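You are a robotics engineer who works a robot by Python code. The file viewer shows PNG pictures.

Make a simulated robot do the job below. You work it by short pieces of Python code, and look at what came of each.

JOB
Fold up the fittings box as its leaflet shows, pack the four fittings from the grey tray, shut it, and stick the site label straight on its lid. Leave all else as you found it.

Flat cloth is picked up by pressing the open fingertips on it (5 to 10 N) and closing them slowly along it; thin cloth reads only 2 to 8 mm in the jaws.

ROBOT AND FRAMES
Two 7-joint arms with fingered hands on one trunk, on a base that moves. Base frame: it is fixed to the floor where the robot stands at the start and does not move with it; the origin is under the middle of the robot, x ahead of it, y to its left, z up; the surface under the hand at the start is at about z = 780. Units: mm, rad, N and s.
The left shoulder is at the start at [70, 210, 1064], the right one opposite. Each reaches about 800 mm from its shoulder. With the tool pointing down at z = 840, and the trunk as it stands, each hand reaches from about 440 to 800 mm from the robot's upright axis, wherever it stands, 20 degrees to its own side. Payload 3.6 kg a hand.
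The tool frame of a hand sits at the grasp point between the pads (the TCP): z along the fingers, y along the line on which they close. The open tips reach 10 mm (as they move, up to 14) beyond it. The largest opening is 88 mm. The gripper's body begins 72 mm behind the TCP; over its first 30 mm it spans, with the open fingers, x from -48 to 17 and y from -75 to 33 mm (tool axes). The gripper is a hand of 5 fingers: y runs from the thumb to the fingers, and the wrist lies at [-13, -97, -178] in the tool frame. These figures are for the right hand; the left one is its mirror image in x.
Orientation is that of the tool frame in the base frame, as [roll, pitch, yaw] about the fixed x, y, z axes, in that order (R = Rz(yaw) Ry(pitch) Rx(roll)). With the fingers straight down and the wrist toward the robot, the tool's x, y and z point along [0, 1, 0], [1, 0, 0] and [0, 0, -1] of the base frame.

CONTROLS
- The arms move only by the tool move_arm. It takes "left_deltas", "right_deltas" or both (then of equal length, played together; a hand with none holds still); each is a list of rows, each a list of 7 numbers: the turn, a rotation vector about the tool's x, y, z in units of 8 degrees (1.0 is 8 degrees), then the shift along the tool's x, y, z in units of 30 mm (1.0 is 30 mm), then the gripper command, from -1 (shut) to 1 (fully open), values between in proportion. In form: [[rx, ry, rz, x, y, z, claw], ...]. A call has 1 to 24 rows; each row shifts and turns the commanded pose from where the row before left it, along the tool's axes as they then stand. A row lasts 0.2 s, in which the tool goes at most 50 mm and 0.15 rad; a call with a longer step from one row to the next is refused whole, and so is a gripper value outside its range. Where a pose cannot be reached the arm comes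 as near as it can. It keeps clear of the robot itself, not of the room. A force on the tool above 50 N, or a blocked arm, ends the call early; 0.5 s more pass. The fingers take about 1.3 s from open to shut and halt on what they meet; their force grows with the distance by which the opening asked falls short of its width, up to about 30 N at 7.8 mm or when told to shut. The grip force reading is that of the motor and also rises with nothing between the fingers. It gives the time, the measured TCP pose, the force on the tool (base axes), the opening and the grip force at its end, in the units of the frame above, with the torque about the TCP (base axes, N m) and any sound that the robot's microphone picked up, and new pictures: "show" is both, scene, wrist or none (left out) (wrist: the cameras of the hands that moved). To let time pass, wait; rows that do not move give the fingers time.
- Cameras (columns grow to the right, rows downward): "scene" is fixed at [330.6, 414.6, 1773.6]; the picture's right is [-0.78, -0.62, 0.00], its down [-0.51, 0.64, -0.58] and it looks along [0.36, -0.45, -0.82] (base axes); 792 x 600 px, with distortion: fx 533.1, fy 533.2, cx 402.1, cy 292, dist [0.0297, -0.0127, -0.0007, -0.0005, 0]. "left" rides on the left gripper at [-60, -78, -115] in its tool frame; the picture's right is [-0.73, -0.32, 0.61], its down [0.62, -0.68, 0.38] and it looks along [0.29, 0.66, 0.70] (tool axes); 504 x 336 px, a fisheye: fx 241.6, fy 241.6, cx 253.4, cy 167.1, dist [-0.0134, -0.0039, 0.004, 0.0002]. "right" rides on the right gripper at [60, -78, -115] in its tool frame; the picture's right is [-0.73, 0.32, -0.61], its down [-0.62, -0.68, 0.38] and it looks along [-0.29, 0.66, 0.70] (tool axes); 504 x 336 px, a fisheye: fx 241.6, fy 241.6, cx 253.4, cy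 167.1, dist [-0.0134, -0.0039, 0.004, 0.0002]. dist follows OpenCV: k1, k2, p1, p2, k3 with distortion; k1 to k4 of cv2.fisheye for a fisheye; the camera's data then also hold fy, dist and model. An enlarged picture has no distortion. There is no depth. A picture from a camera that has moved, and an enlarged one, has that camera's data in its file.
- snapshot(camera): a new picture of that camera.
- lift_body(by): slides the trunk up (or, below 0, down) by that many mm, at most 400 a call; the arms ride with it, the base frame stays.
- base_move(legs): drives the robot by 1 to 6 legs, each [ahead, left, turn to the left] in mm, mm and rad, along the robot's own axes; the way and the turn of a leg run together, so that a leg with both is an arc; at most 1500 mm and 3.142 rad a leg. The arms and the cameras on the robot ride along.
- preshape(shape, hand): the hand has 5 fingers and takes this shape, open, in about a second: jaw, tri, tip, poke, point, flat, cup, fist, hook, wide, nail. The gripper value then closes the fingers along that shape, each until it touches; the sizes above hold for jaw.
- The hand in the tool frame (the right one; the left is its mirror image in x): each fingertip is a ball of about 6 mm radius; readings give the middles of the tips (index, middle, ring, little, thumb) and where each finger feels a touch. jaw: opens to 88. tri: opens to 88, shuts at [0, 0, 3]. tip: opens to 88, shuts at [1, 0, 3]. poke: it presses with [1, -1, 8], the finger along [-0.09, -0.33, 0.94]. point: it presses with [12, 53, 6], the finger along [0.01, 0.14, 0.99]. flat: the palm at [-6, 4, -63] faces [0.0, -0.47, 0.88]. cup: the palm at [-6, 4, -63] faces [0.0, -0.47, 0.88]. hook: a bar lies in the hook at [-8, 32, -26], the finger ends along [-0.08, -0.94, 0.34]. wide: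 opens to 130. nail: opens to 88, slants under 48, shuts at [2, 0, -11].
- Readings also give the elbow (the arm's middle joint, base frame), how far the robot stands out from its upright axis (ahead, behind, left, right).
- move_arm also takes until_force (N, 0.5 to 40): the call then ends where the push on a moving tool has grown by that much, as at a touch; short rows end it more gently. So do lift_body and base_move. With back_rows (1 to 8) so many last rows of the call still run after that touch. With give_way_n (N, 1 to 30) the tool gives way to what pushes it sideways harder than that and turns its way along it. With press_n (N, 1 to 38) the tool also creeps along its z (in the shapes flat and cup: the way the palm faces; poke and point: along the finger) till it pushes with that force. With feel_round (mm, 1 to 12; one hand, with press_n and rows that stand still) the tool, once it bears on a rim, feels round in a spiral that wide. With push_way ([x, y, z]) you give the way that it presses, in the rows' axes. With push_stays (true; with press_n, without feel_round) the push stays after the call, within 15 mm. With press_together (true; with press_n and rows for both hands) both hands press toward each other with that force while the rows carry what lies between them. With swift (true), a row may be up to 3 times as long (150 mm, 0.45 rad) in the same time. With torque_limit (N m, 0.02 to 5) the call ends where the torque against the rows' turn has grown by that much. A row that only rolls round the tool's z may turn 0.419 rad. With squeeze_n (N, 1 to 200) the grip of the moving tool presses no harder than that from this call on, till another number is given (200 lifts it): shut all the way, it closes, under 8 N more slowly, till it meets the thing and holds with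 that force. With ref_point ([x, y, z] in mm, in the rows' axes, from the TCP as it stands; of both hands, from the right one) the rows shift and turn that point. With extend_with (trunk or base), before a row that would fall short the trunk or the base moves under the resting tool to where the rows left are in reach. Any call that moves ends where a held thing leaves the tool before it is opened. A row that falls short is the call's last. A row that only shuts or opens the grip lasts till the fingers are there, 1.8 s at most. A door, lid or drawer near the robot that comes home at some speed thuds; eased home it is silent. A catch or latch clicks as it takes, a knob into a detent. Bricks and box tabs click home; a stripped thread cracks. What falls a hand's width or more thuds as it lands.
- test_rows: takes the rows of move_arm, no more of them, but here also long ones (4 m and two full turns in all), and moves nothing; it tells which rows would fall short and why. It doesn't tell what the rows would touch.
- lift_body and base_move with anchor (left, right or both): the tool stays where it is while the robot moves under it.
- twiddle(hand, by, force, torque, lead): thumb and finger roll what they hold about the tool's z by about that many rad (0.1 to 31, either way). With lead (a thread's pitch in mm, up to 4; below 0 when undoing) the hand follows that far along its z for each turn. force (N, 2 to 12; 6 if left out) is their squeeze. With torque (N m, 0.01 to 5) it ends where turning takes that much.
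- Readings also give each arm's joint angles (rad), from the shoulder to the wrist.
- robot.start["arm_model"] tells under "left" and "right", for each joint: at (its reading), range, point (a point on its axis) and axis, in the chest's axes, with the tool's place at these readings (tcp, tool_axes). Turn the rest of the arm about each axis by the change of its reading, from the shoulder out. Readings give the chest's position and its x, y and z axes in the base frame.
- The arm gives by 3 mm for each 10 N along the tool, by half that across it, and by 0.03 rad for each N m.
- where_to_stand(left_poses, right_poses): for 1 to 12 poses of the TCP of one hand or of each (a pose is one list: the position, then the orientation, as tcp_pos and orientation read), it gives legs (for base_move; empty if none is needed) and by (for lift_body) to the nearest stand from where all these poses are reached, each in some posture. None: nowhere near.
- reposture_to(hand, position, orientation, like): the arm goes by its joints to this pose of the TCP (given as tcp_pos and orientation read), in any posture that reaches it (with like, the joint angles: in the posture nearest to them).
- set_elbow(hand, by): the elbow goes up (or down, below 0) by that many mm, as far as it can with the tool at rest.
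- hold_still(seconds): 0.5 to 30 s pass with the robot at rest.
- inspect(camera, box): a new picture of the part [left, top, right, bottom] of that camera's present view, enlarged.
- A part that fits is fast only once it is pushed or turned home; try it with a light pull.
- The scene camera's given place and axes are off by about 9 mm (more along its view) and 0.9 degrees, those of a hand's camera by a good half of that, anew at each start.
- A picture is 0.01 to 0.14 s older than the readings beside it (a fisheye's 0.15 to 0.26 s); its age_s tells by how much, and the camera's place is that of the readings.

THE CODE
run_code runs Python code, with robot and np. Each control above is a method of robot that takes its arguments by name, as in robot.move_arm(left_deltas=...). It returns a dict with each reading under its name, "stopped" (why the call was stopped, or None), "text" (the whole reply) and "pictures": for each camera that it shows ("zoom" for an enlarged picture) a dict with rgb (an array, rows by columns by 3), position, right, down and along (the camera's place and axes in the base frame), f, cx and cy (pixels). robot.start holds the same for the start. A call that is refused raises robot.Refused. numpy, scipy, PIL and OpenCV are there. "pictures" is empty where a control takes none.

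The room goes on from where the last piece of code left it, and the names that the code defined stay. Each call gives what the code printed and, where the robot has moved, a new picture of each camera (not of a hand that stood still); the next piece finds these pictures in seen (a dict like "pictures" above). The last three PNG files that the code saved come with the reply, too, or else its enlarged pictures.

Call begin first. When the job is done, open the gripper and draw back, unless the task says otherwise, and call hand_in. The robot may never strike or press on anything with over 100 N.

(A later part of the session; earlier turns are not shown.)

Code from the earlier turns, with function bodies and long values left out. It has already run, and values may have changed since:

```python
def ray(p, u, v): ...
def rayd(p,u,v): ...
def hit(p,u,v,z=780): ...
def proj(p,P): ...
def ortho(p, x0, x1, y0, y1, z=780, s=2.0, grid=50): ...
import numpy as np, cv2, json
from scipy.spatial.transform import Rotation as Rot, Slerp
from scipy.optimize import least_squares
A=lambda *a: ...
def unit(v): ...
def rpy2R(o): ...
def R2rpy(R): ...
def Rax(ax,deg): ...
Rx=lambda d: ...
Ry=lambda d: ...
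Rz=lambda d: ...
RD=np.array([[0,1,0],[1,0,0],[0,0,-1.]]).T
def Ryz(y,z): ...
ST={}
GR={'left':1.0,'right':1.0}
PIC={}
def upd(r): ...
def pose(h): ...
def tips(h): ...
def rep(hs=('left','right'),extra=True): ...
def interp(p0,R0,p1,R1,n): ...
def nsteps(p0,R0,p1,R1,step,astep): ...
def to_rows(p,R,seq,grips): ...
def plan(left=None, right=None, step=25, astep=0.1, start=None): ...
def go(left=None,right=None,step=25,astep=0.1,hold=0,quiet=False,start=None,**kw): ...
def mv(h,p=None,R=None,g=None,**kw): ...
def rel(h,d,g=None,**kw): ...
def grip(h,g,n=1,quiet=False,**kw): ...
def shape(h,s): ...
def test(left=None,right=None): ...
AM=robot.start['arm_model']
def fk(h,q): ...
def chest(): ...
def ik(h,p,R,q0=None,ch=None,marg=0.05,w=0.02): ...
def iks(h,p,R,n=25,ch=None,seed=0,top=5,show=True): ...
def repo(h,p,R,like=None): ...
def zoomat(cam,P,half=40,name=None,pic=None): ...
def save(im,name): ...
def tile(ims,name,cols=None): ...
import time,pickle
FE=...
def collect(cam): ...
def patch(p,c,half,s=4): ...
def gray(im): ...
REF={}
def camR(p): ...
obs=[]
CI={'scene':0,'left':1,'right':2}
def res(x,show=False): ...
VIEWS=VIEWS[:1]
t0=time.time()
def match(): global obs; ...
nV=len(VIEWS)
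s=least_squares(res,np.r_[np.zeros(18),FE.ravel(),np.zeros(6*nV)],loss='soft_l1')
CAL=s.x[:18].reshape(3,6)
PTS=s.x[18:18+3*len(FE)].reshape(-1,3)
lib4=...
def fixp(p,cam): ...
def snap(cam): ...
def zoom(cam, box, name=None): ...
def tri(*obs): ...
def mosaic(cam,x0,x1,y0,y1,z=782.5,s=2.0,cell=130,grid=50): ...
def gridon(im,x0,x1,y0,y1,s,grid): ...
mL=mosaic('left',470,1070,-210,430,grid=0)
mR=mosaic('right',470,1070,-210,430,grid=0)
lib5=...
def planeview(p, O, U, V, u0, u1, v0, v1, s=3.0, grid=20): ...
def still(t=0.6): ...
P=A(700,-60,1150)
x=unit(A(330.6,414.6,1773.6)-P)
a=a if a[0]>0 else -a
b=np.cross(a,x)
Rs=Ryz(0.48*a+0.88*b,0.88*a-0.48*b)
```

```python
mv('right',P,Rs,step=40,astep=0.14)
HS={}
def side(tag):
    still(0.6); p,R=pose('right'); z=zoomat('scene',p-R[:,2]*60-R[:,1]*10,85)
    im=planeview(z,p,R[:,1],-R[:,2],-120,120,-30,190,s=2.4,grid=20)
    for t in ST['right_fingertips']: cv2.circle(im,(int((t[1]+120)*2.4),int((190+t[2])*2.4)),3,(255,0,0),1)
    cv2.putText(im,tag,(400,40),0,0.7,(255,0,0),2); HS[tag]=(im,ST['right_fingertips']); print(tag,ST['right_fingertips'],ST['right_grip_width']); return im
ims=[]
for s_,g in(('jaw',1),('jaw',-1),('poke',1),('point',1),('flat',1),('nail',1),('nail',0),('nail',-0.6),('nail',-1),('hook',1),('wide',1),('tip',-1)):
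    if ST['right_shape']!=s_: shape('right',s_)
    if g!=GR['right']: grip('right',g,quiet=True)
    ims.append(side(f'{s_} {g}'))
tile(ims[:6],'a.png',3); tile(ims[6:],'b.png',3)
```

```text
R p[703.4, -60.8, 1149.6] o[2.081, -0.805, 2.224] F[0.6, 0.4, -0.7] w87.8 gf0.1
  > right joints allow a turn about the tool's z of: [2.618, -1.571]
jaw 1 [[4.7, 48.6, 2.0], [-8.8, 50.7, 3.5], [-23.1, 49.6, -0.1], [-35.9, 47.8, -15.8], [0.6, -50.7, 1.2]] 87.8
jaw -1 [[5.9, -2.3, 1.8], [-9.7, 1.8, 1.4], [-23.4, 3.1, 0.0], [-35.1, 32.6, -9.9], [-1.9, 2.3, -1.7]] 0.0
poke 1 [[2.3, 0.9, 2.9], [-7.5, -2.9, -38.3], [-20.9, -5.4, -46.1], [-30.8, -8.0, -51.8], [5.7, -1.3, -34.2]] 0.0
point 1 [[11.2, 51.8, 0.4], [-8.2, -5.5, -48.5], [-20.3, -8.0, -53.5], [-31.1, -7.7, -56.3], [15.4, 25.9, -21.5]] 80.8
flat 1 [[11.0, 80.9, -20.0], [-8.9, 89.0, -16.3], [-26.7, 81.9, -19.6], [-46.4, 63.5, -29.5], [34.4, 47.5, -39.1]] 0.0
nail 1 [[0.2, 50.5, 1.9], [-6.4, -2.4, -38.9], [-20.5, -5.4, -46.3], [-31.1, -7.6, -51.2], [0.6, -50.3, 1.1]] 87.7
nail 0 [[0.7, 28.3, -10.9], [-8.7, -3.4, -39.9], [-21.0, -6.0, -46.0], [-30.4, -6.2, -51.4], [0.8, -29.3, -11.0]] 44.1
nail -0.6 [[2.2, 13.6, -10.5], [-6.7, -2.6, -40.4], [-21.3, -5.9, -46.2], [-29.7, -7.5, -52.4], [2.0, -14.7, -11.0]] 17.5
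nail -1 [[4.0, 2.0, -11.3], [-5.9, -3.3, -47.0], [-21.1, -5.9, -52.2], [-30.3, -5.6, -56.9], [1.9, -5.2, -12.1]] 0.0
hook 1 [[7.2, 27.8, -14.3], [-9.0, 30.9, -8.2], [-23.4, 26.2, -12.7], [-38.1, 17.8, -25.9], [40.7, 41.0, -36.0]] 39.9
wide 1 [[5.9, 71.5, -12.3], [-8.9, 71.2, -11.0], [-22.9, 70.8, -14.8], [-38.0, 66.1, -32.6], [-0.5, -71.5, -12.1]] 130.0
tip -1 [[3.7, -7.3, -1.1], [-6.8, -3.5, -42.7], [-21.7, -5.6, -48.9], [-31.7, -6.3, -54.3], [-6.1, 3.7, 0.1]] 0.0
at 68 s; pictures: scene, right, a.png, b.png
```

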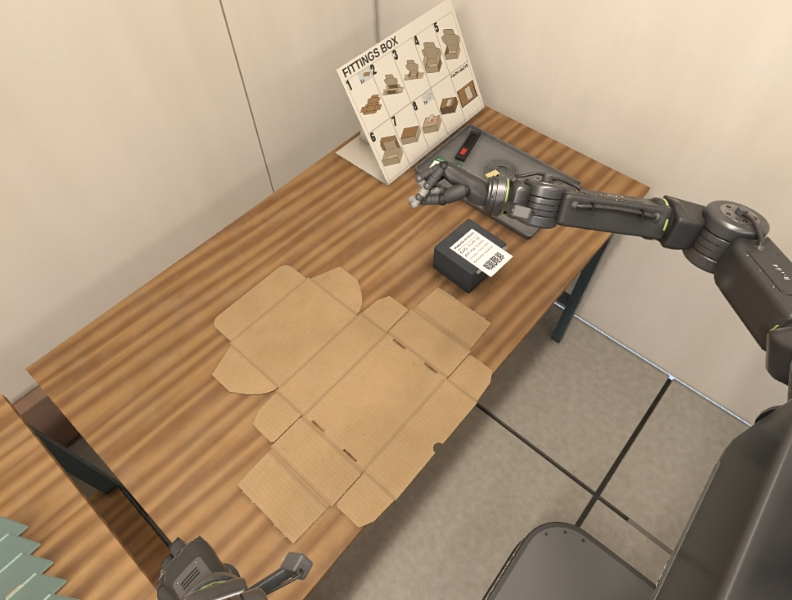

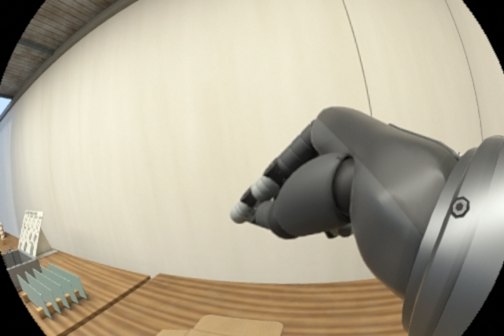

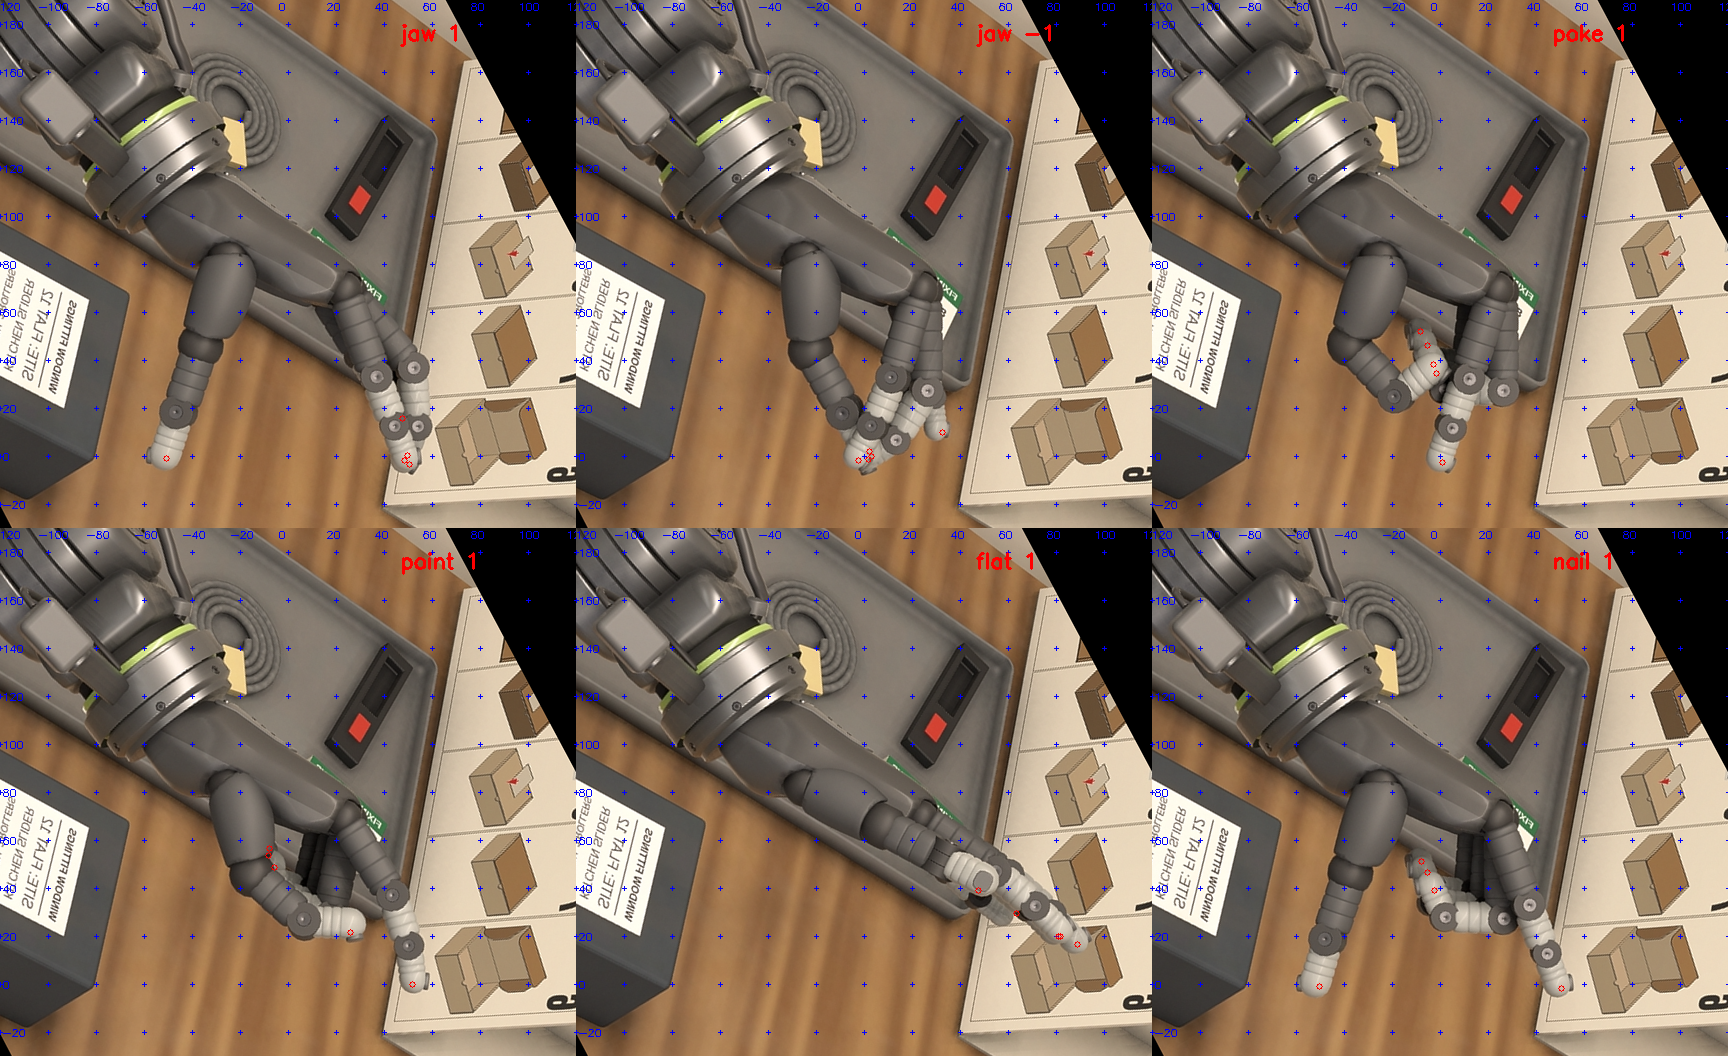

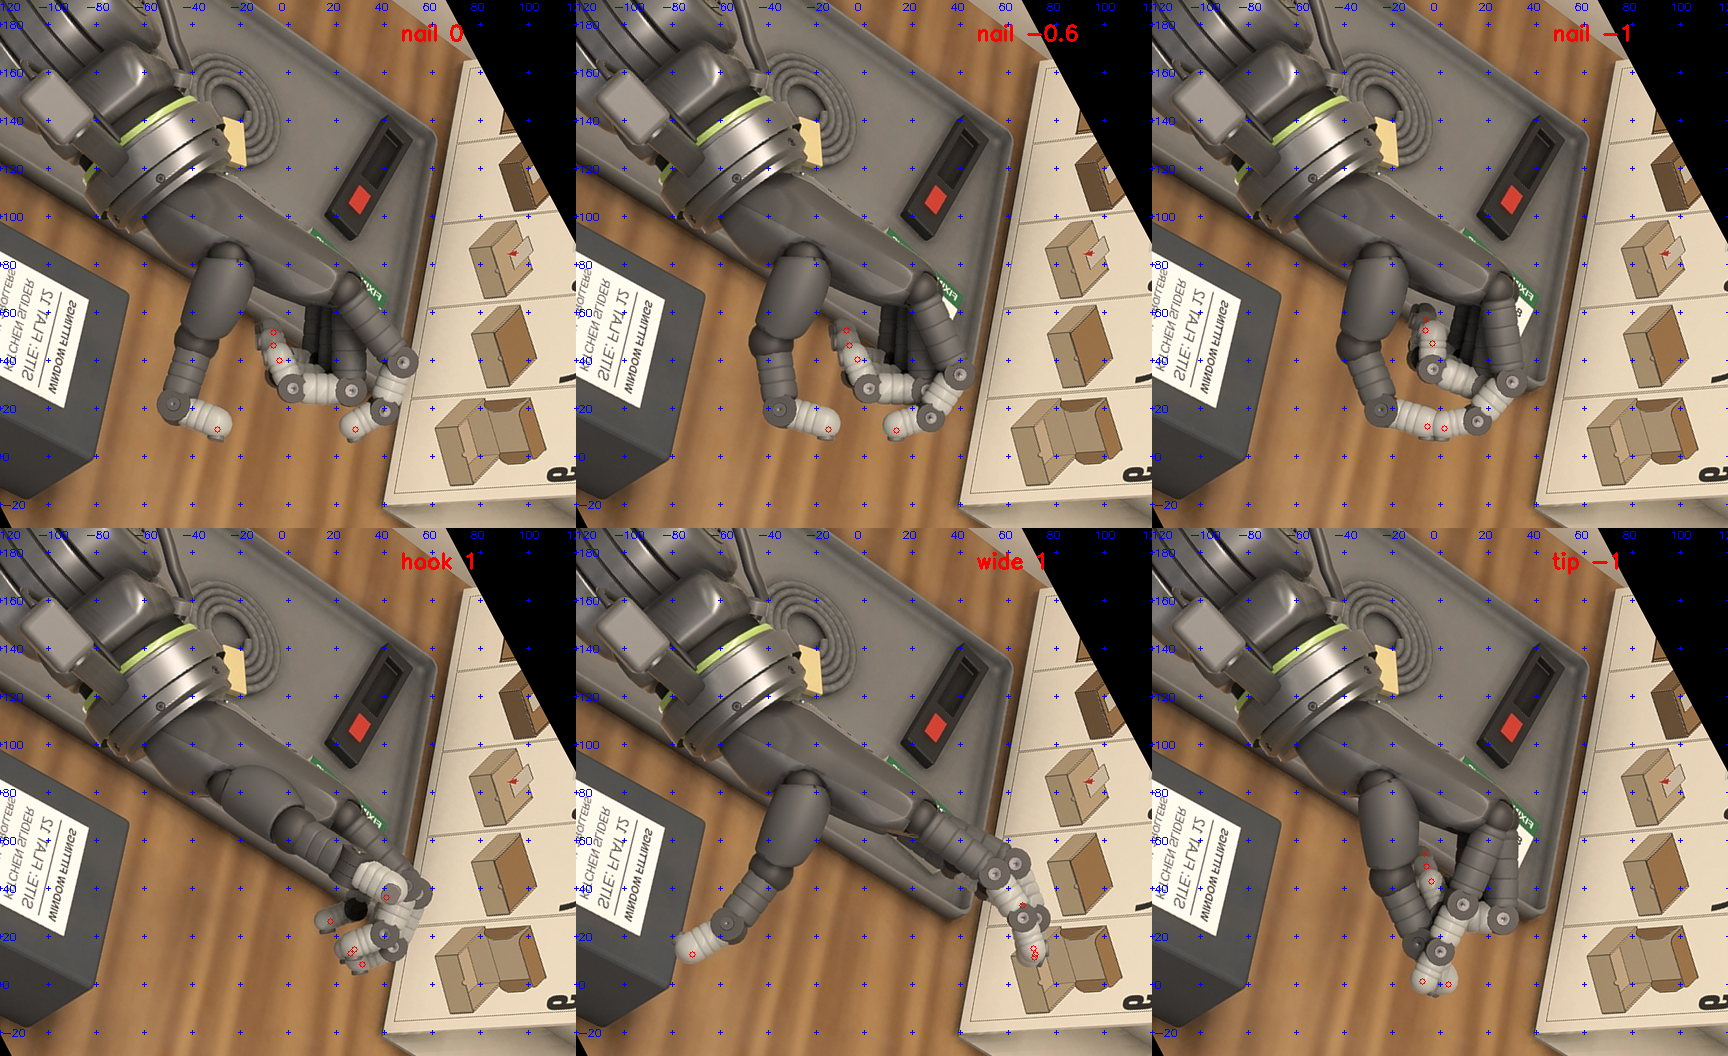

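```python
lib6=r'''
BX=dict(c=A(648.4,112.5,780),yaw=-1.8)
def bR(): return Rz(BX['yaw'])
def bp(*a): return BX['c']+bR()@A(*a)
def tob(P): return (A(P)-BX['c'])@bR()
def mir(h,v):
    v=A(v).copy()
    if h=='left': v[...,0]*=-1
    return v
def ori(h,yaw=0,pitch=0,roll=0):
    # yaw: + turns the fingers inward (to the body's middle); pitch: + raises the fingers; roll: + lowers the little-finger side
    s=1 if h=='right' else -1
    return bR()@Rz(s*yaw)@Ry(-pitch)@Rx(s*roll)@RD
def at(P,R,t,g=None): return (A(P)-R@A(t),R,g)
def btips(h): return np.round(tob(tips(h)),1)
def chk(h,wps,q=None):
    q=q if q is not None else ST[h+'_joint angles']; rg=A(AM[h]['range'])
    for w in wps:
        q,e,ea,P=ik(h,w[0],w[1],q); print(np.round(q,2).tolist(),'err',round(e,1),round(ea,1),'marg',round(np.minimum(q-rg[:,0],rg[:,1]-q).min(),2),'elb',np.round(P[3]),'wr',np.round(P[5]))
'''
open('lib6.py','w').write(lib6); exec(lib6)
shape('right','flat')
RL=ori('left',70)
chk('left',[(bp(40,40,120),RL),(bp(40,40,10),RL)])
MID=A(-8.9,89,-16.3)
Rf=ori('right',15,20)
chk('right',[at(bp(-200,-40,150),Rf,MID),at(bp(-152,-40,-15),Rf,MID),at(bp(-90,-40,70),Rf,MID),at(bp(-30,-40,55),Rf,MID)])
go(left=[(bp(40,40,200),RL),(bp(40,40,35),RL)],step=35,astep=0.14)
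rel('left',(0,0,-35),step=4,until_force=3)
print(btips('left'))
```

```text
[1.36, 0.25, -1.51, 0.77, 1.92, -0.98, -0.92] err 0.1 0.0 marg 0.43 elb [ 407.  366. 1123.] wr [ 671.  247. 1078.]
[1.18, -0.02, -1.42, 0.2, 2.0, -0.95, -1.34] err 3.3 0.8 marg 0.17 elb [ 395.  283. 1074.] wr [665. 247. 969.]
[-0.08, 0.42, -0.98, 2.46, -0.57, -1.36, 0.78] err 13.7 1.6 marg 0.05 elb [ 104. -206.  896.] wr [ 228.   35. 1007.]
[-0.08, 0.45, -0.93, 1.92, -0.64, -0.87, 1.1] err 0.0 0.0 marg 0.55 elb [ 105. -215.  900.] wr [272.  21. 853.]
[0.14, 0.46, -0.89, 2.07, -0.32, -1.07, 0.89] err 0.0 0.0 marg 0.35 elb [ 167. -219.  907.] wr [334.  19. 938.]
[0.27, 0.42, -0.87, 1.86, -0.23, -0.96, 0.87] err 0.0 0.0 marg 0.46 elb [ 205. -205.  912.] wr [394.  17. 923.]
L p[690.8, 152.0, 814.0] o[-3.14, -0.004, 0.318] F[0.4, -0.4, -0.3] w87.7 gf0.1
  > left joints allow a turn about the tool's z of: [0.0, -0.349]
L p[691.1, 152.8, 797.1] o[-3.14, -0.002, 0.318] F[1.0, 0.0, -0.3] w87.7 gf0.0
  > left hand out of reach, approached as far as the arm can: row 5 (row 5: the arm is stretched; short by 3.0 mm and 0.0 rad)
  > left joints allow a turn about the tool's z of: [0.0, 0.0]
[[53.7 -6.7 14.8]
 [67.1 -2.6 14.1]
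 [80.6  2.5 16.6]
 [91.3  8.7 33.1]
 [24.7 88.  16.3]]
at 77 s; pictures: scene, right, left
```

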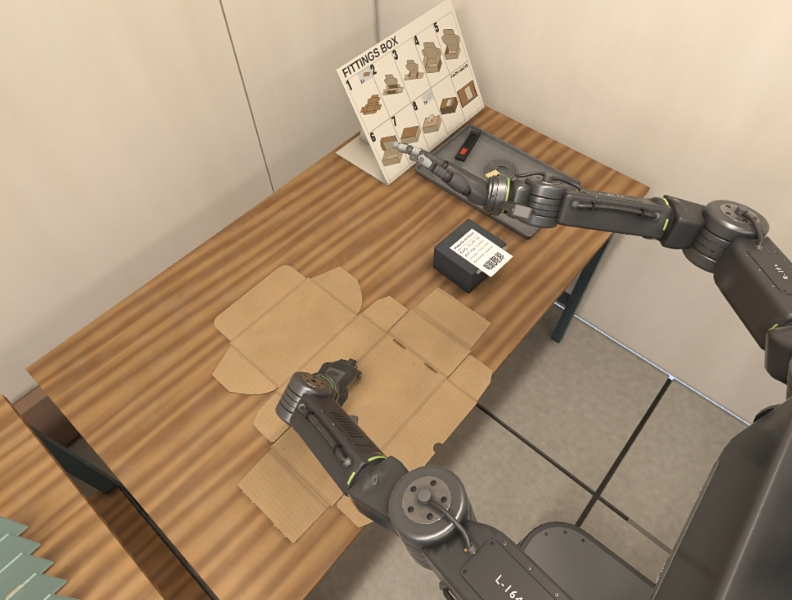

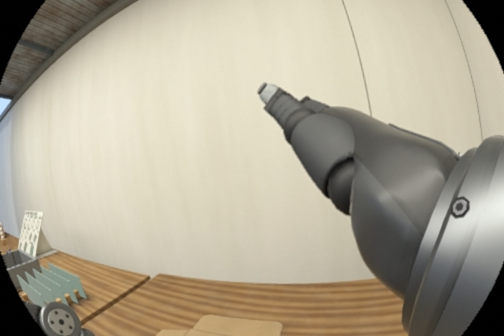

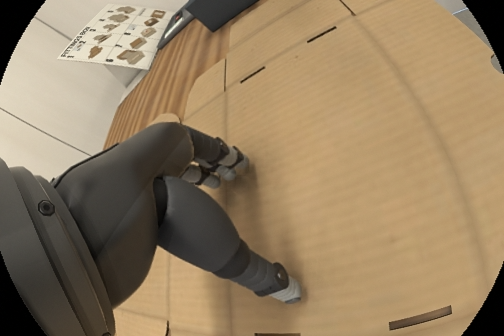

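```python
mv('left',bp(0,40,110),RL,step=30)
r=upd(robot.base_move(legs=[[95,0,0]])); r=upd(robot.lift_body(by=-40)); still()
print(ST['robot x, y, heading'],ST['chest position']); rep()
chk('left',[(bp(30,40,120),RL),(bp(30,40,10),RL)])
for yaw,pit in((15,15),(40,15),(40,5)):
    Rf=ori('right',yaw,pit); print(yaw,pit)
    chk('right',[at(bp(-200,-40,100),Rf,MID),at(bp(-152,-40,-15),Rf,MID),at(bp(-90,-40,70),Rf,MID),at(bp(-30,-40,55),Rf,MID)])
```

```text
L p[648.6, 152.0, 888.7] o[-3.14, 0.002, 0.32] F[-0.3, 0.2, -0.2] w87.7 gf0.0
  > left joints allow a turn about the tool's z of: [0.524, -0.349]
[138.1, 108.4, 0.003] [141.0, 106.5, 1148.3]
L p[744.1, 152.7, 848.8] o[-3.14, 0.002, 0.32] F[0.3, 0.2, -1.2] w87.7 gf0.1
R p[799.0, -61.9, 1108.3] o[2.075, -0.808, 2.228] F[-0.6, -0.3, -0.1] w80.5 gf0.1
  > left_mean force: [0.22, 0.35, -0.22]
  > right_mean force: [-0.1, 0.14, 0.47]
[1.61, 0.59, -1.85, 1.57, 1.86, -0.71, -0.42] err 0.0 0.0 marg 0.71 elb [ 479.  464. 1150.] wr [ 661.  248. 1078.]
[1.39, 0.51, -1.88, 1.41, 1.82, -0.56, -0.56] err 0.0 0.0 marg 0.68 elb [ 482.  445. 1089.] wr [661. 248. 968.]
15 15
[-0.4, 0.39, -1.19, 2.46, -1.05, -1.36, 0.85] err 30.6 6.9 marg 0.05 elb [ 103. -194.  873.] wr [220.  62. 955.]
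[-0.28, 0.53, -1.01, 2.25, -0.72, -1.1, 1.03] err 0.0 0.0 marg 0.27 elb [ 147. -237.  878.] wr [281.  23. 873.]
[-0.06, 0.47, -0.93, 2.43, -0.41, -1.36, 0.79] err 0.0 0.0 marg 0.06 elb [ 209. -222.  864.] wr [343.  21. 958.]
[0.07, 0.45, -0.85, 2.26, -0.26, -1.27, 0.77] err 0.0 0.0 marg 0.14 elb [ 247. -216.  864.] wr [402.  19. 943.]
40 15
[0.13, 1.07, -1.4, 2.46, -0.72, -0.74, 1.3] err 57.5 10.5 marg 0.05 elb [ 237. -359.  979.] wr [282. -79. 906.]
[0.27, 0.96, -1.43, 2.29, -0.43, -0.81, 1.16] err 0.0 0.0 marg 0.23 elb [ 267. -337.  957.] wr [324. -63. 873.]
[0.57, 1.0, -1.37, 2.43, 0.0, -0.91, 1.0] err 0.0 0.0 marg 0.08 elb [ 315. -346.  992.] wr [386. -64. 958.]
[0.68, 0.94, -1.37, 2.23, 0.15, -0.78, 0.94] err 0.0 0.0 marg 0.28 elb [ 341. -335.  994.] wr [446. -66. 943.]
40 5
[1.18, 0.88, -1.92, 2.46, 0.43, -0.96, 1.17] err 76.4 13.2 marg 0.05 elb [ 407. -321. 1057.] wr [393. -37. 986.]
[0.88, 0.89, -1.98, 2.37, -0.18, -1.05, 1.34] err 0.0 0.0 marg 0.14 elb [ 366. -325. 1004.] wr [341. -49. 910.]
[1.18, 0.94, -1.87, 2.46, 0.25, -1.03, 1.21] err 0.9 0.1 marg 0.05 elb [ 393. -335. 1064.] wr [404. -51. 994.]
[1.24, 0.9, -1.86, 2.26, 0.37, -0.86, 1.13] err 0.0 0.0 marg 0.26 elb [ 408. -325. 1071.] wr [463. -53. 980.]
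at 83 s; pictures: scene, right, left
```

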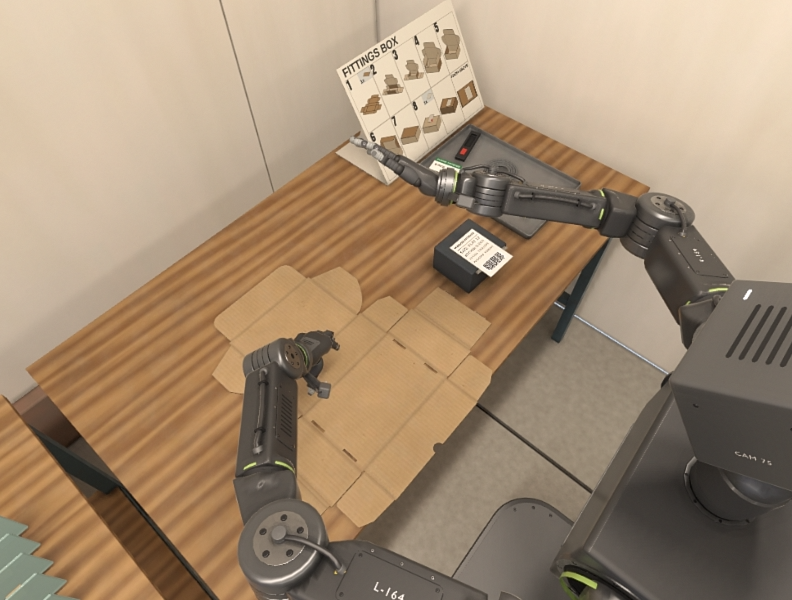

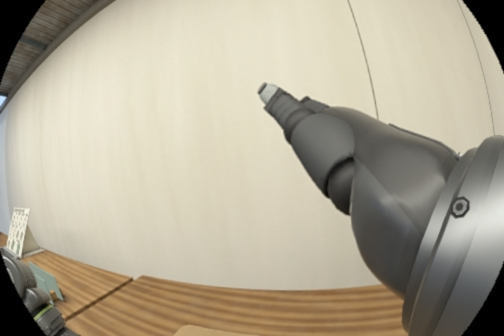

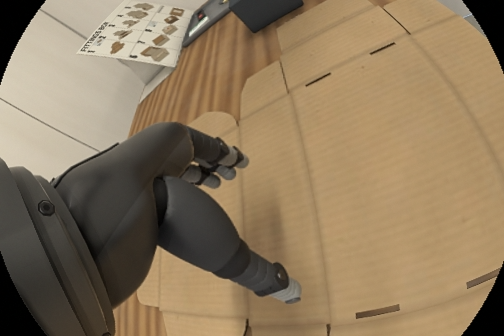

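```python
r=upd(robot.lift_body(by=55)); still(0.5)
mv('left',bp(30,40,22),RL,step=25,quiet=True)
rel('left',(0,0,-20),step=3,until_force=3); print(btips('left'))
grip('left',1,n=6,press_n=10,push_stays=True); print(btips('left'))
Rf=ori('right',25,15)
chk('right',[at(bp(-150,-100,150),Rf,MID),at(bp(-175,-40,40),Rf,MID),at(bp(-175,-40,-18),Rf,MID),at(bp(-152,-40,-18),Rf,MID),at(bp(-90,-40,70),Rf,MID)])
print(test(right=[at(bp(-130,-120,150),Rf,MID),at(bp(-175,-40,40),Rf,MID),at(bp(-175,-40,-18),Rf,MID),at(bp(-152,-40,-18),Rf,MID),at(bp(-90,-40,70),Rf,MID)]))
```

```text
L p[679.5, 150.0, 793.9] o[3.141, 0.004, 0.32] F[-0.7, 0.4, 1.1] w87.5 gf0.1
  stopped: stopped in row 6 (left hand): the force on the tool changed by as much as was asked; the commanded pose now lies on the row's line, as far along as the tool got
  > left_touch: [-, [8.6, 51.7, 9.8], -, -, -]
  > left joints allow a turn about the tool's z of: [0.873, 0.0]
  > stopped in row 6 (left hand): the force on the tool changed by as much as was asked; the commanded pose now lies on the row's line, as far along as the tool got
[[42.3 -9.8 11.7]
 [55.7 -5.7 11. ]
 [69.2 -0.6 13.3]
 [79.9  5.7 29.8]
 [13.1 84.8 13. ]]
L p[679.0, 149.3, 792.1] o[3.127, -0.002, 0.32] F[-1.9, 1.7, 10.6] w87.6 gf0.0
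  > left_mean force: [-0.82, 1.26, 7.59]
  > left_still pressing with: 10
  > left_touch: [-, [8.5, 53.7, 8.7], -, -, -]
  > right_mean force: [-0.05, 0.27, -0.07]
  > left joints allow a turn about the tool's z of: [0.873, 0.0]
[[ 41.8 -10.6  10.6]
 [ 55.2  -6.4  10. ]
 [ 68.7  -1.3  12.4]
 [ 79.3   5.1  28.9]
 [ 12.7  84.1  10.5]]
[0.2, 1.11, -1.36, 2.46, -0.65, -0.93, 1.44] err 55.2 8.5 marg 0.05 elb [ 244. -364. 1043.] wr [303. -88. 966.]
[0.12, 0.79, -1.45, 2.31, -0.65, -1.16, 1.28] err 0.0 0.0 marg 0.2 elb [ 238. -301.  967.] wr [270. -13. 928.]
[0.1, 0.75, -1.46, 2.1, -0.74, -1.04, 1.41] err 0.0 0.0 marg 0.38 elb [ 233. -289.  957.] wr [270. -13. 870.]
[0.15, 0.74, -1.44, 2.08, -0.68, -1.01, 1.39] err 0.0 0.0 marg 0.4 elb [ 246. -288.  958.] wr [293. -13. 870.]
[0.36, 0.79, -1.36, 2.3, -0.32, -1.14, 1.19] err 0.0 0.0 marg 0.21 elb [ 295. -301.  982.] wr [355. -15. 958.]
right hand would fall short: row 1, 2, 3 (row 1: joint 4 at its end (1 is at the shoulder); short by 145.0 mm and 0.332 rad; another posture of the arm reaches the last pose; with extend_with the robot looks for a place from which the rows are in reach)
right fingertips at the last pose, as now bent (base frame): [[542.0, 89.0, 852.0], [558.0, 75.0, 849.0], [558.0, 56.0, 851.0], [546.0, 30.0, 857.0], [499.0, 97.0, 860.0]]
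at 90 s; pictures: scene, right, left
```

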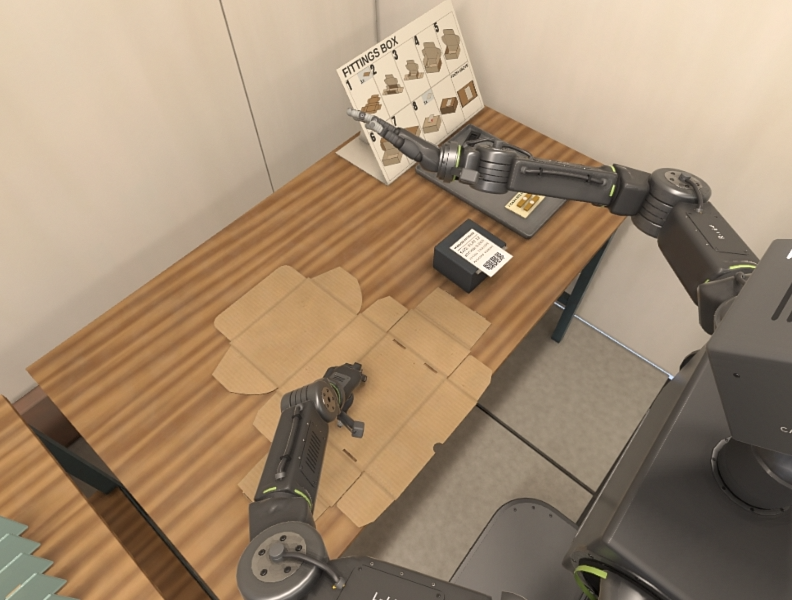

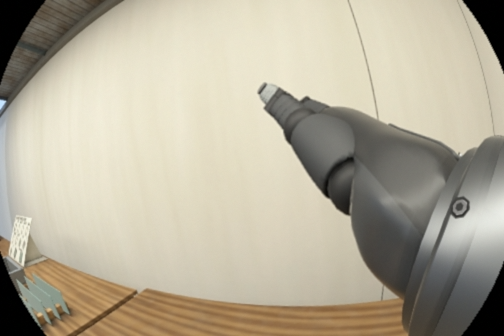

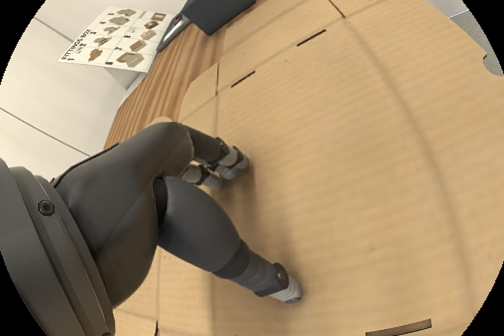

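```python
W=[at(bp(0,-230,220),Rf,MID),at(bp(-60,-150,90),Rf,MID),at(bp(-130,-70,35),Rf,MID),at(bp(-178,-40,20),Rf,MID),at(bp(-178,-40,-18),Rf,MID)]
t=test(right=W+[at(bp(-152,-40,-18),Rf,MID),at(bp(-130,-40,45),Rf,MID),at(bp(-90,-40,65),Rf,MID)]); print(t)
if 'every row' in t:
    go(right=W,step=35,astep=0.13); print(btips('right'), ST['right_joint angles'])
```

```text
every row is in reach
right fingertips at the last pose, as now bent (base frame): [[542.0, 89.0, 847.0], [558.0, 76.0, 844.0], [558.0, 56.0, 846.0], [546.0, 30.0, 852.0], [499.0, 97.0, 855.0]]
R p[391.1, 53.1, 724.0] o[2.88, -0.002, 1.977] F[0.3, -0.9, 0.6] w80.5 gf0.1
  > left_still pressing with: 10
  > left_touch: [-, [8.3, 51.9, 8.8], -, -, -]
  > right joints allow a turn about the tool's z of: [1.396, -1.745]
[[-193.7  -27.1  -14.4]
 [-177.9  -41.1  -17.4]
 [-176.5  -60.6  -15.4]
 [-187.2  -86.8  -10.2]
 [-237.9  -21.6   -6.1]] [0.403, 0.733, -1.819, 2.11, -0.707, -1.206, 1.602]
at 96 s; pictures: scene, right
```

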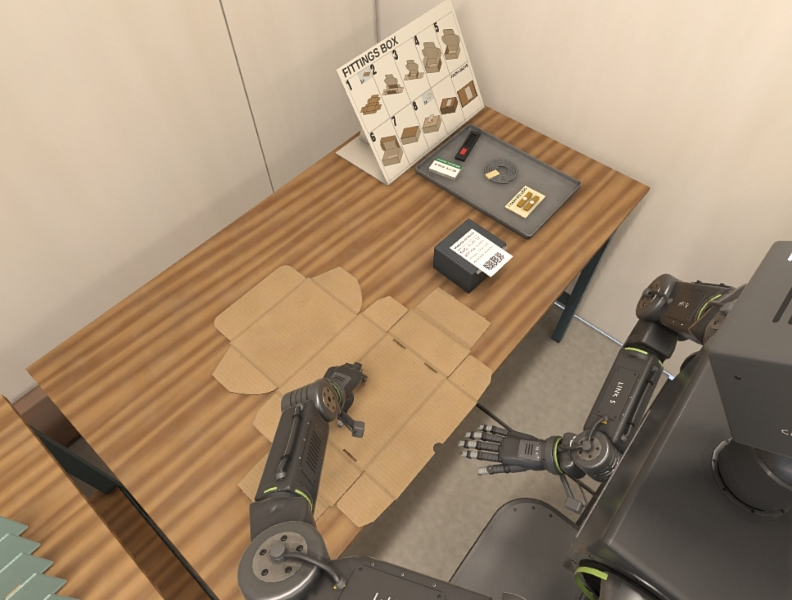

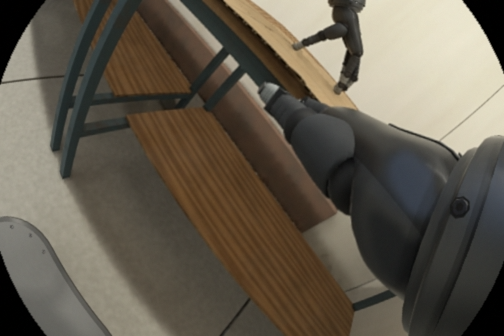

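```python
still(0.5)
p=snap('right'); print(p['position'])
def level(cam,P,fov=30,W=900,H=450,pic=None):
    # upright pinhole view aimed at P
    p=pic or snap(cam); o=p['position']; a=unit(A(P)-o); r=unit(np.cross(a,[0,0,1])); d=np.cross(a,r); f=W/2/np.tan(np.radians(fov/2))
    uu,vv=np.meshgrid(np.arange(W)-W/2+.5,np.arange(H)-H/2+.5); D=(a*f+uu[...,None]*r+vv[...,None]*d).reshape(-1,3)
    uv=proj(p,o+D); Hh,Ww=p['rgb'].shape[:2]
    im=cv2.remap(np.ascontiguousarray(p['rgb']),*[uv[:,k].reshape(H,W).astype(np.float32) for k in(0,1)],cv2.INTER_CUBIC)
    lo=np.maximum(uv.min(0)-3,0); hi=np.minimum(uv.max(0)+3,[Ww,Hh])
    try:
        z=zoom(cam,[*lo,*hi]); uv=proj(z,o+D)
        im2=cv2.remap(np.ascontiguousarray(z['rgb']),*[uv[:,k].reshape(H,W).astype(np.float32) for k in(0,1)],cv2.INTER_CUBIC)
        m=(im2.sum(2)>0)&((D@z['along']).reshape(H,W)>0); m=cv2.erode(m.astype(np.uint8),np.ones((5,5),np.uint8))>0; im[m]=im2[m]
    except Exception as e: print(e)
    return dict(rgb=im,position=o,right=r,down=d,along=a,f=f,cx=W/2-.5,cy=H/2-.5,fixed=True)
a=level('right',bp(0,250,0),24,H=300); b=level('right',bp(150,120,0),24,H=300); c=level('right',bp(-100,80,0),30,H=300)
tile([a['rgb'],b['rgb'],c['rgb']],'a.png',1)
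```

```text
[274.8  64.  814.5]
at 96 s; pictures: scene, a.png
```

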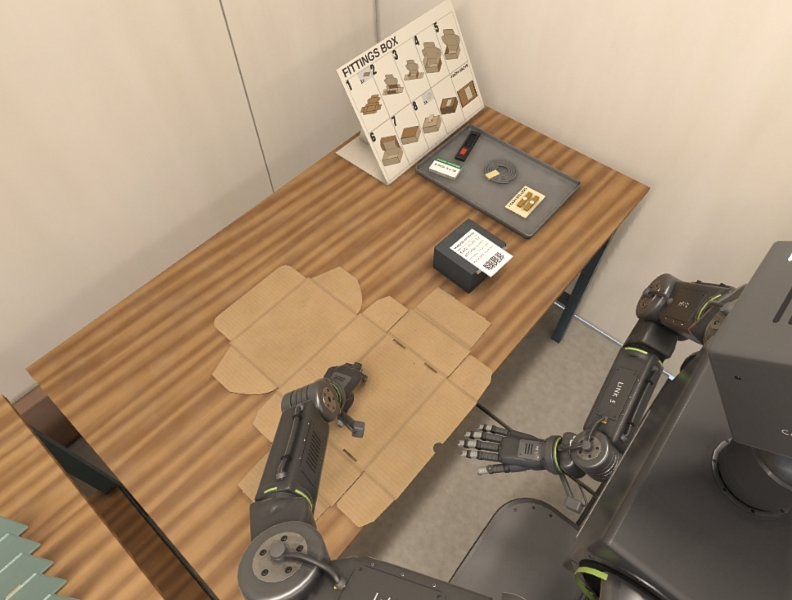

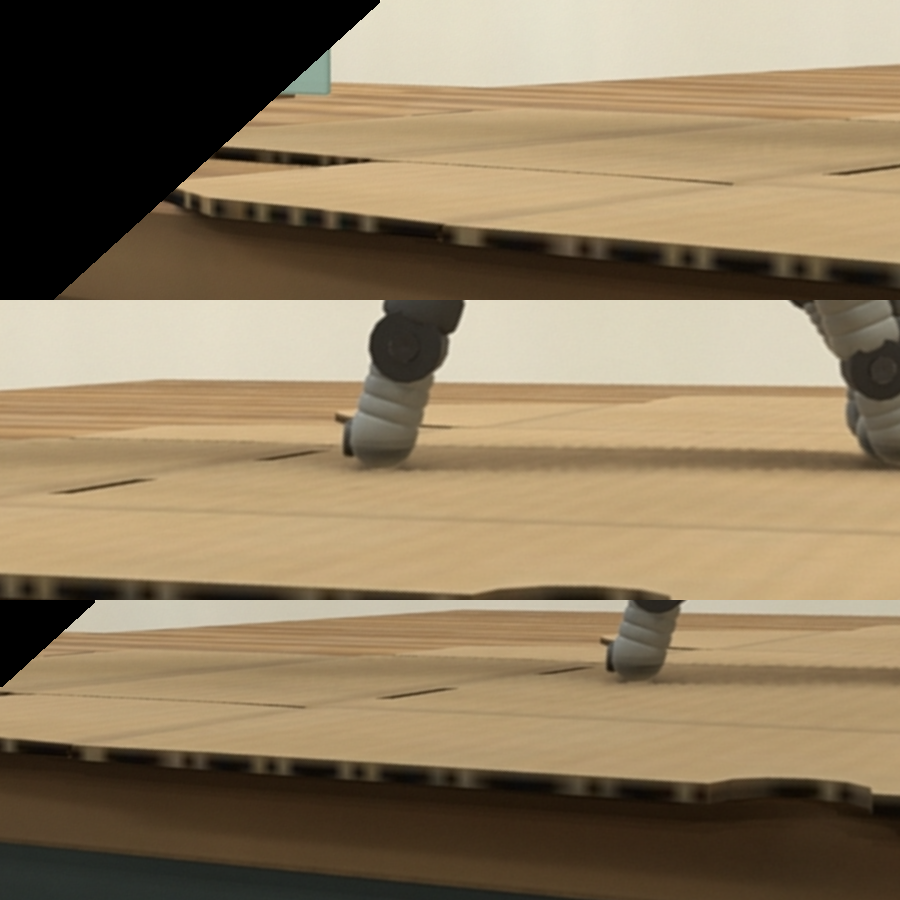

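```python
def arcF(th,r=62,y=-40,d=8.0):
    t=np.radians(th); return bp(-80-r*np.cos(t)-d*np.sin(t),y,2+r*np.sin(t)-d*np.cos(t))
go(right=[at(bp(-152,-40,-16),Rf,MID)],step=8,until_force=4); print(btips('right')[1:3])
go(right=[at(bp(-152,-40,10),Rf,MID),at(arcF(30,66),Rf,MID),at(arcF(45),Rf,MID)],step=5,until_force=12); print(btips('right')[1:3])
still(1.0); rep()
```

```text
R p[415.6, 53.8, 722.8] o[2.882, -0.002, 1.977] F[1.1, -0.5, 0.8] w80.5 gf0.2
  > left_still pressing with: 10
  > left_touch: [-, [8.2, 53.0, 9.3], -, -, -]
  > right joints allow a turn about the tool's z of: [1.396, -1.745]
[[-153.4  -39.6  -18.7]
 [-151.9  -59.1  -16.7]]
R p[439.3, 52.1, 779.9] o[2.887, -0.001, 1.976] F[-2.6, -0.9, -4.1] w80.5 gf0.0
  > left_still pressing with: 10
  > left_touch: [-, [5.4, 53.3, 9.4], -, -, [-2.5, -56.7, 4.4]]
  > right_touch: [-, -, [-29.2, 77.8, -40.1], -, -]
  > right joints allow a turn about the tool's z of: [1.222, -1.571]
[[-128.4  -41.4   38.4]
 [-127.2  -60.7   43.7]]
L p[680.9, 150.2, 797.4] o[-3.135, 0.003, 0.318] F[0.7, 2.0, 9.7] w79.5 gf0.0
R p[439.0, 53.2, 781.8] o[2.884, -0.004, 1.971] F[-1.6, -2.0, -3.2] w80.5 gf0.0
  > left_mean force: [1.4, 1.57, 10.59]
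  > left_still pressing with: 10
  > left_touch: [-, [5.2, 51.8, 9.3], -, -, [-3.2, -54.7, 6.3]]
  > right_mean force: [-1.85, -1.11, -3.45]
  > right_touch: [-, -, [-28.8, 76.7, -36.2], -, -]
at 103 s; pictures: scene, right, left
```

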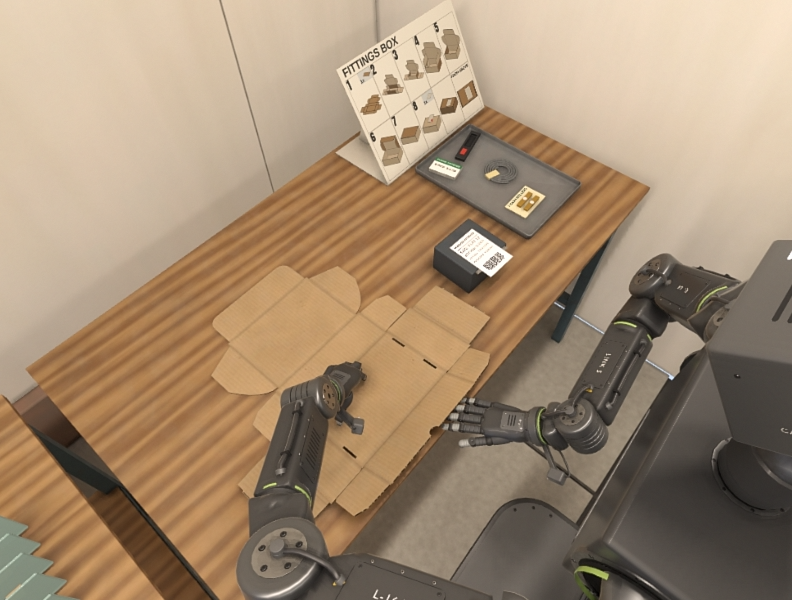

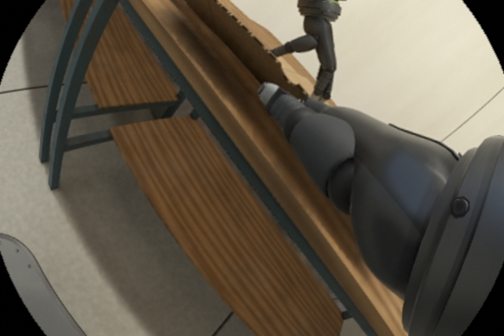

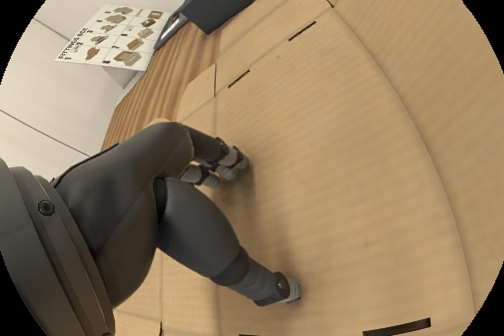

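```python
print(btips('right')); print(ST['right_fingertips']); print(btips('left'))
a=level('right',bp(-100,0,20),50,H=400); b=level('scene',bp(-100,-20,20),22,H=500)
tile([a['rgb'],b['rgb']],'a.png',1)
```

```text
[[-145.4  -25.9   43.1]
 [-129.1  -40.    39.2]
 [-127.7  -60.2   42.9]
 [-139.3  -85.6   47.3]
 [-189.5  -20.1   51.6]]
[[10.5, 81.2, -21.3], [-9.1, 88.8, -15.3], [-28.0, 82.8, -20.8], [-46.3, 63.5, -30.5], [34.3, 46.9, -39.0]]
[[43.6 -9.6 14.9]
 [57.1 -4.4 14.5]
 [70.5 -0.5 16.5]
 [81.3  5.7 33. ]
 [13.8 85.  16.9]]
at 106 s; pictures: a.png
```

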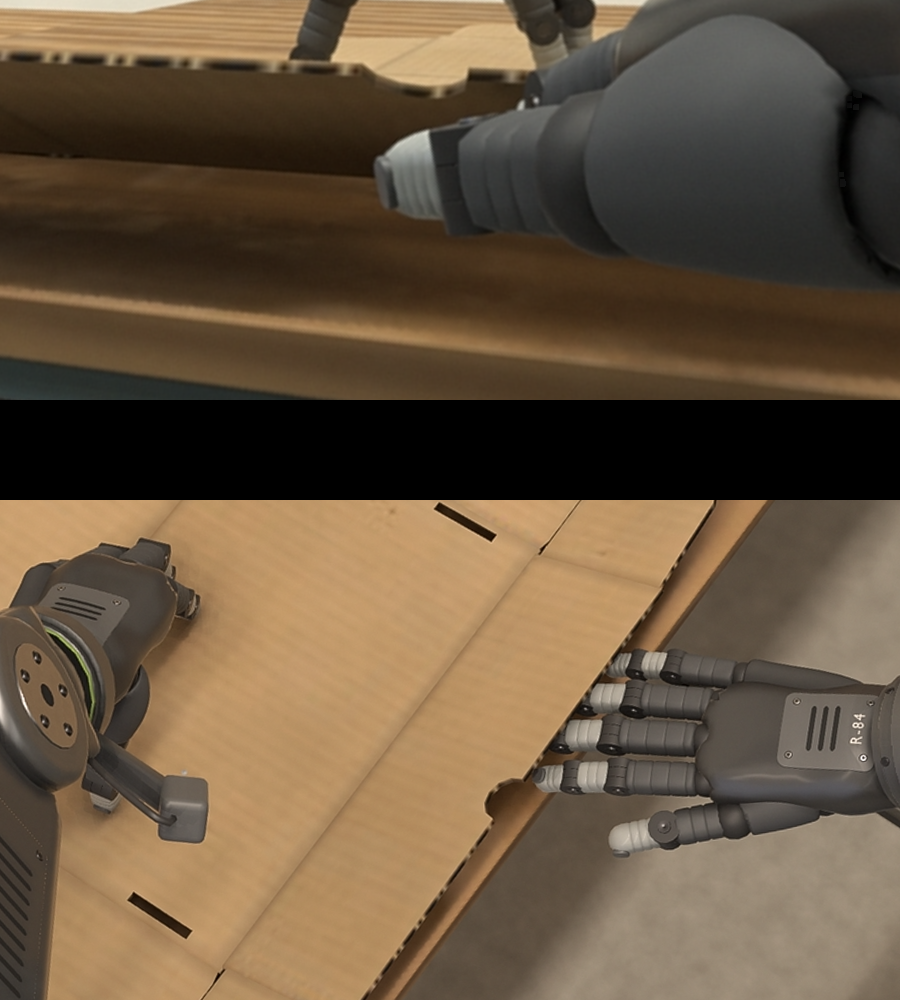

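```python
go(right=[at(bp(-150,-40,15),Rf,MID),at(bp(-153,-40,-5),Rf,MID),at(bp(-175,-40,-5),Rf,MID)],step=6,until_force=10)
still(1.0); rep()
def model(fw=0,bw=0,ears=(0,0,0,0),sides=(0,0),spine=(0,0),inner=(0,0),lid=0,dust=(0,0),tuck=0,z0=3.0):
    # returns dict of polygons in box coordinates; ears: FL,FR,BL,BR ; sides: L,R
    def T(R,o): M=np.eye(4); M[:3,:3]=R; M[:3,3]=o; return M
    def ch(M,o,d,ang):
        # child frame: u = outward d, v = z x d ; fold lifts toward +z
        d=A(*d,0); v=np.cross([0,0,1],d); return M@T(np.stack([d,v,[0,0,1.]],1)@Ry(-ang),A(*o,0))
    def P(M,pts): return np.array([(M@A(u,v,0,1))[:3] for u,v in pts])
    B=T(np.eye(3),A(0,0,z0)); o={}; F={}
    o['floor']=P(B,[(-80,-124),(80,-124),(80,124),(-80,124)])
    F['front']=ch(B,(-80,0),(-1,0),fw); F['back']=ch(B,(80,0),(1,0),bw)
    o['front']=P(F['front'],[(0,-120.5),(77,-120.5),(77,120.5),(0,120.5)]); o['back']=P(F['back'],[(0,-120.5),(78,-120.5),(78,120.5),(0,120.5)])
    for nm,par,sg,a in(('eFL','front',-1,ears[0]),('eFR','front',1,ears[1]),('eBL','back',1,ears[2]),('eBR','back',-1,ears[3])):
        F[nm]=ch(F[par],(0,sg*120.5),(0,sg),a); o[nm]=P(F[nm],[(u,-sg*v) for u,v in[(0,3),(71,3),(75,7),(75,60),(50,72),(0,75)]])
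    for k,(nm,sg) in enumerate((('L',1),('R',-1))):
        F['s'+nm]=ch(B,(0,sg*124),(0,sg),sides[k]); o['s'+nm]=P(F['s'+nm],[(0,-80),(79,-80),(79,80),(0,80)])
        F['p'+nm]=ch(F['s'+nm],(79,0),(1,0),spine[k]); F['i'+nm]=ch(F['p'+nm],(8,0),(1,0),inner[k]); o['i'+nm]=P(F['i'+nm],[(0,-76),(75,-74),(75,74),(0,76)])
    F['lid']=ch(F['back'],(78,0),(1,0),lid); o['lid']=P(F['lid'],[(0,-113),(156,-113),(156,113),(0,113)])
    for k,(nm,sg) in enumerate((('dL',1),('dR',-1))):
        F[nm]=ch(F['lid'],(0,sg*113),(0,sg),dust[k]); o[nm]=P(F[nm],[(u,-sg*v) for u,v in[(0,3),(12,5),(33,19),(52,42),(69,68),(69,124),(0,149)]])
    F['tuck']=ch(F['lid'],(156,0),(1,0),tuck); o['tuck']=P(F['tuck'],[(0,-108),(52,-108),(66,-102),(72,-88),(72,88),(66,102),(52,108),(0,108)])
    return o,F
MS=dict(fw=0,bw=0,ears=(0,0,0,0),sides=(0,0),spine=(0,0),inner=(0,0),lid=0,dust=(0,0),tuck=0)
def overlay(p,only=None,**kw):
    im=np.ascontiguousarray(p['rgb'].copy()); o,_=model(**{**MS,**kw})
    for k,poly in o.items():
        if only and k not in only: continue
        W=BX['c']+poly@bR().T
        for a,b in zip(W,np.roll(W,-1,0)):
            L=a+(b-a)*np.linspace(0,1,12)[:,None]; ok=(L-p['position'])@p['along']>10
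            if ok.sum()>1: cv2.polylines(im,[np.clip(proj(p,L[ok])*16,-1e6,1e6).astype(np.int32)],False,(0,255,255),1,cv2.LINE_AA,4)
    return im
a=level('right',bp(-100,100,10),50,H=400); b=level('scene',bp(-20,0,20),34,H=600)
tile([overlay(a,['floor','front'],fw=0),overlay(b)],'a.png',1)
```

```text
R p[395.8, 50.3, 735.7] o[2.875, 0.008, 1.972] F[-0.2, 0.2, -0.5] w80.5 gf0.1
  > left_still pressing with: 10
  > left_touch: [-, [8.6, 52.0, 9.0], -, -, -]
  > right joints allow a turn about the tool's z of: [1.396, -1.745]
L p[680.1, 150.8, 792.1] o[3.125, -0.004, 0.319] F[-0.3, 2.4, 10.2] w87.9 gf0.2
R p[396.0, 50.3, 735.8] o[2.875, 0.008, 1.972] F[0.6, 0.4, 0.1] w80.5 gf0.0
  > left_mean force: [-0.85, 2.23, 9.76]
  > left_still pressing with: 10
  > left_touch: [-, [8.2, 51.7, 8.8], -, -, -]
  > right_mean force: [0.18, 0.2, 0.27]
at 113 s; pictures: scene, right, left, a.png
```

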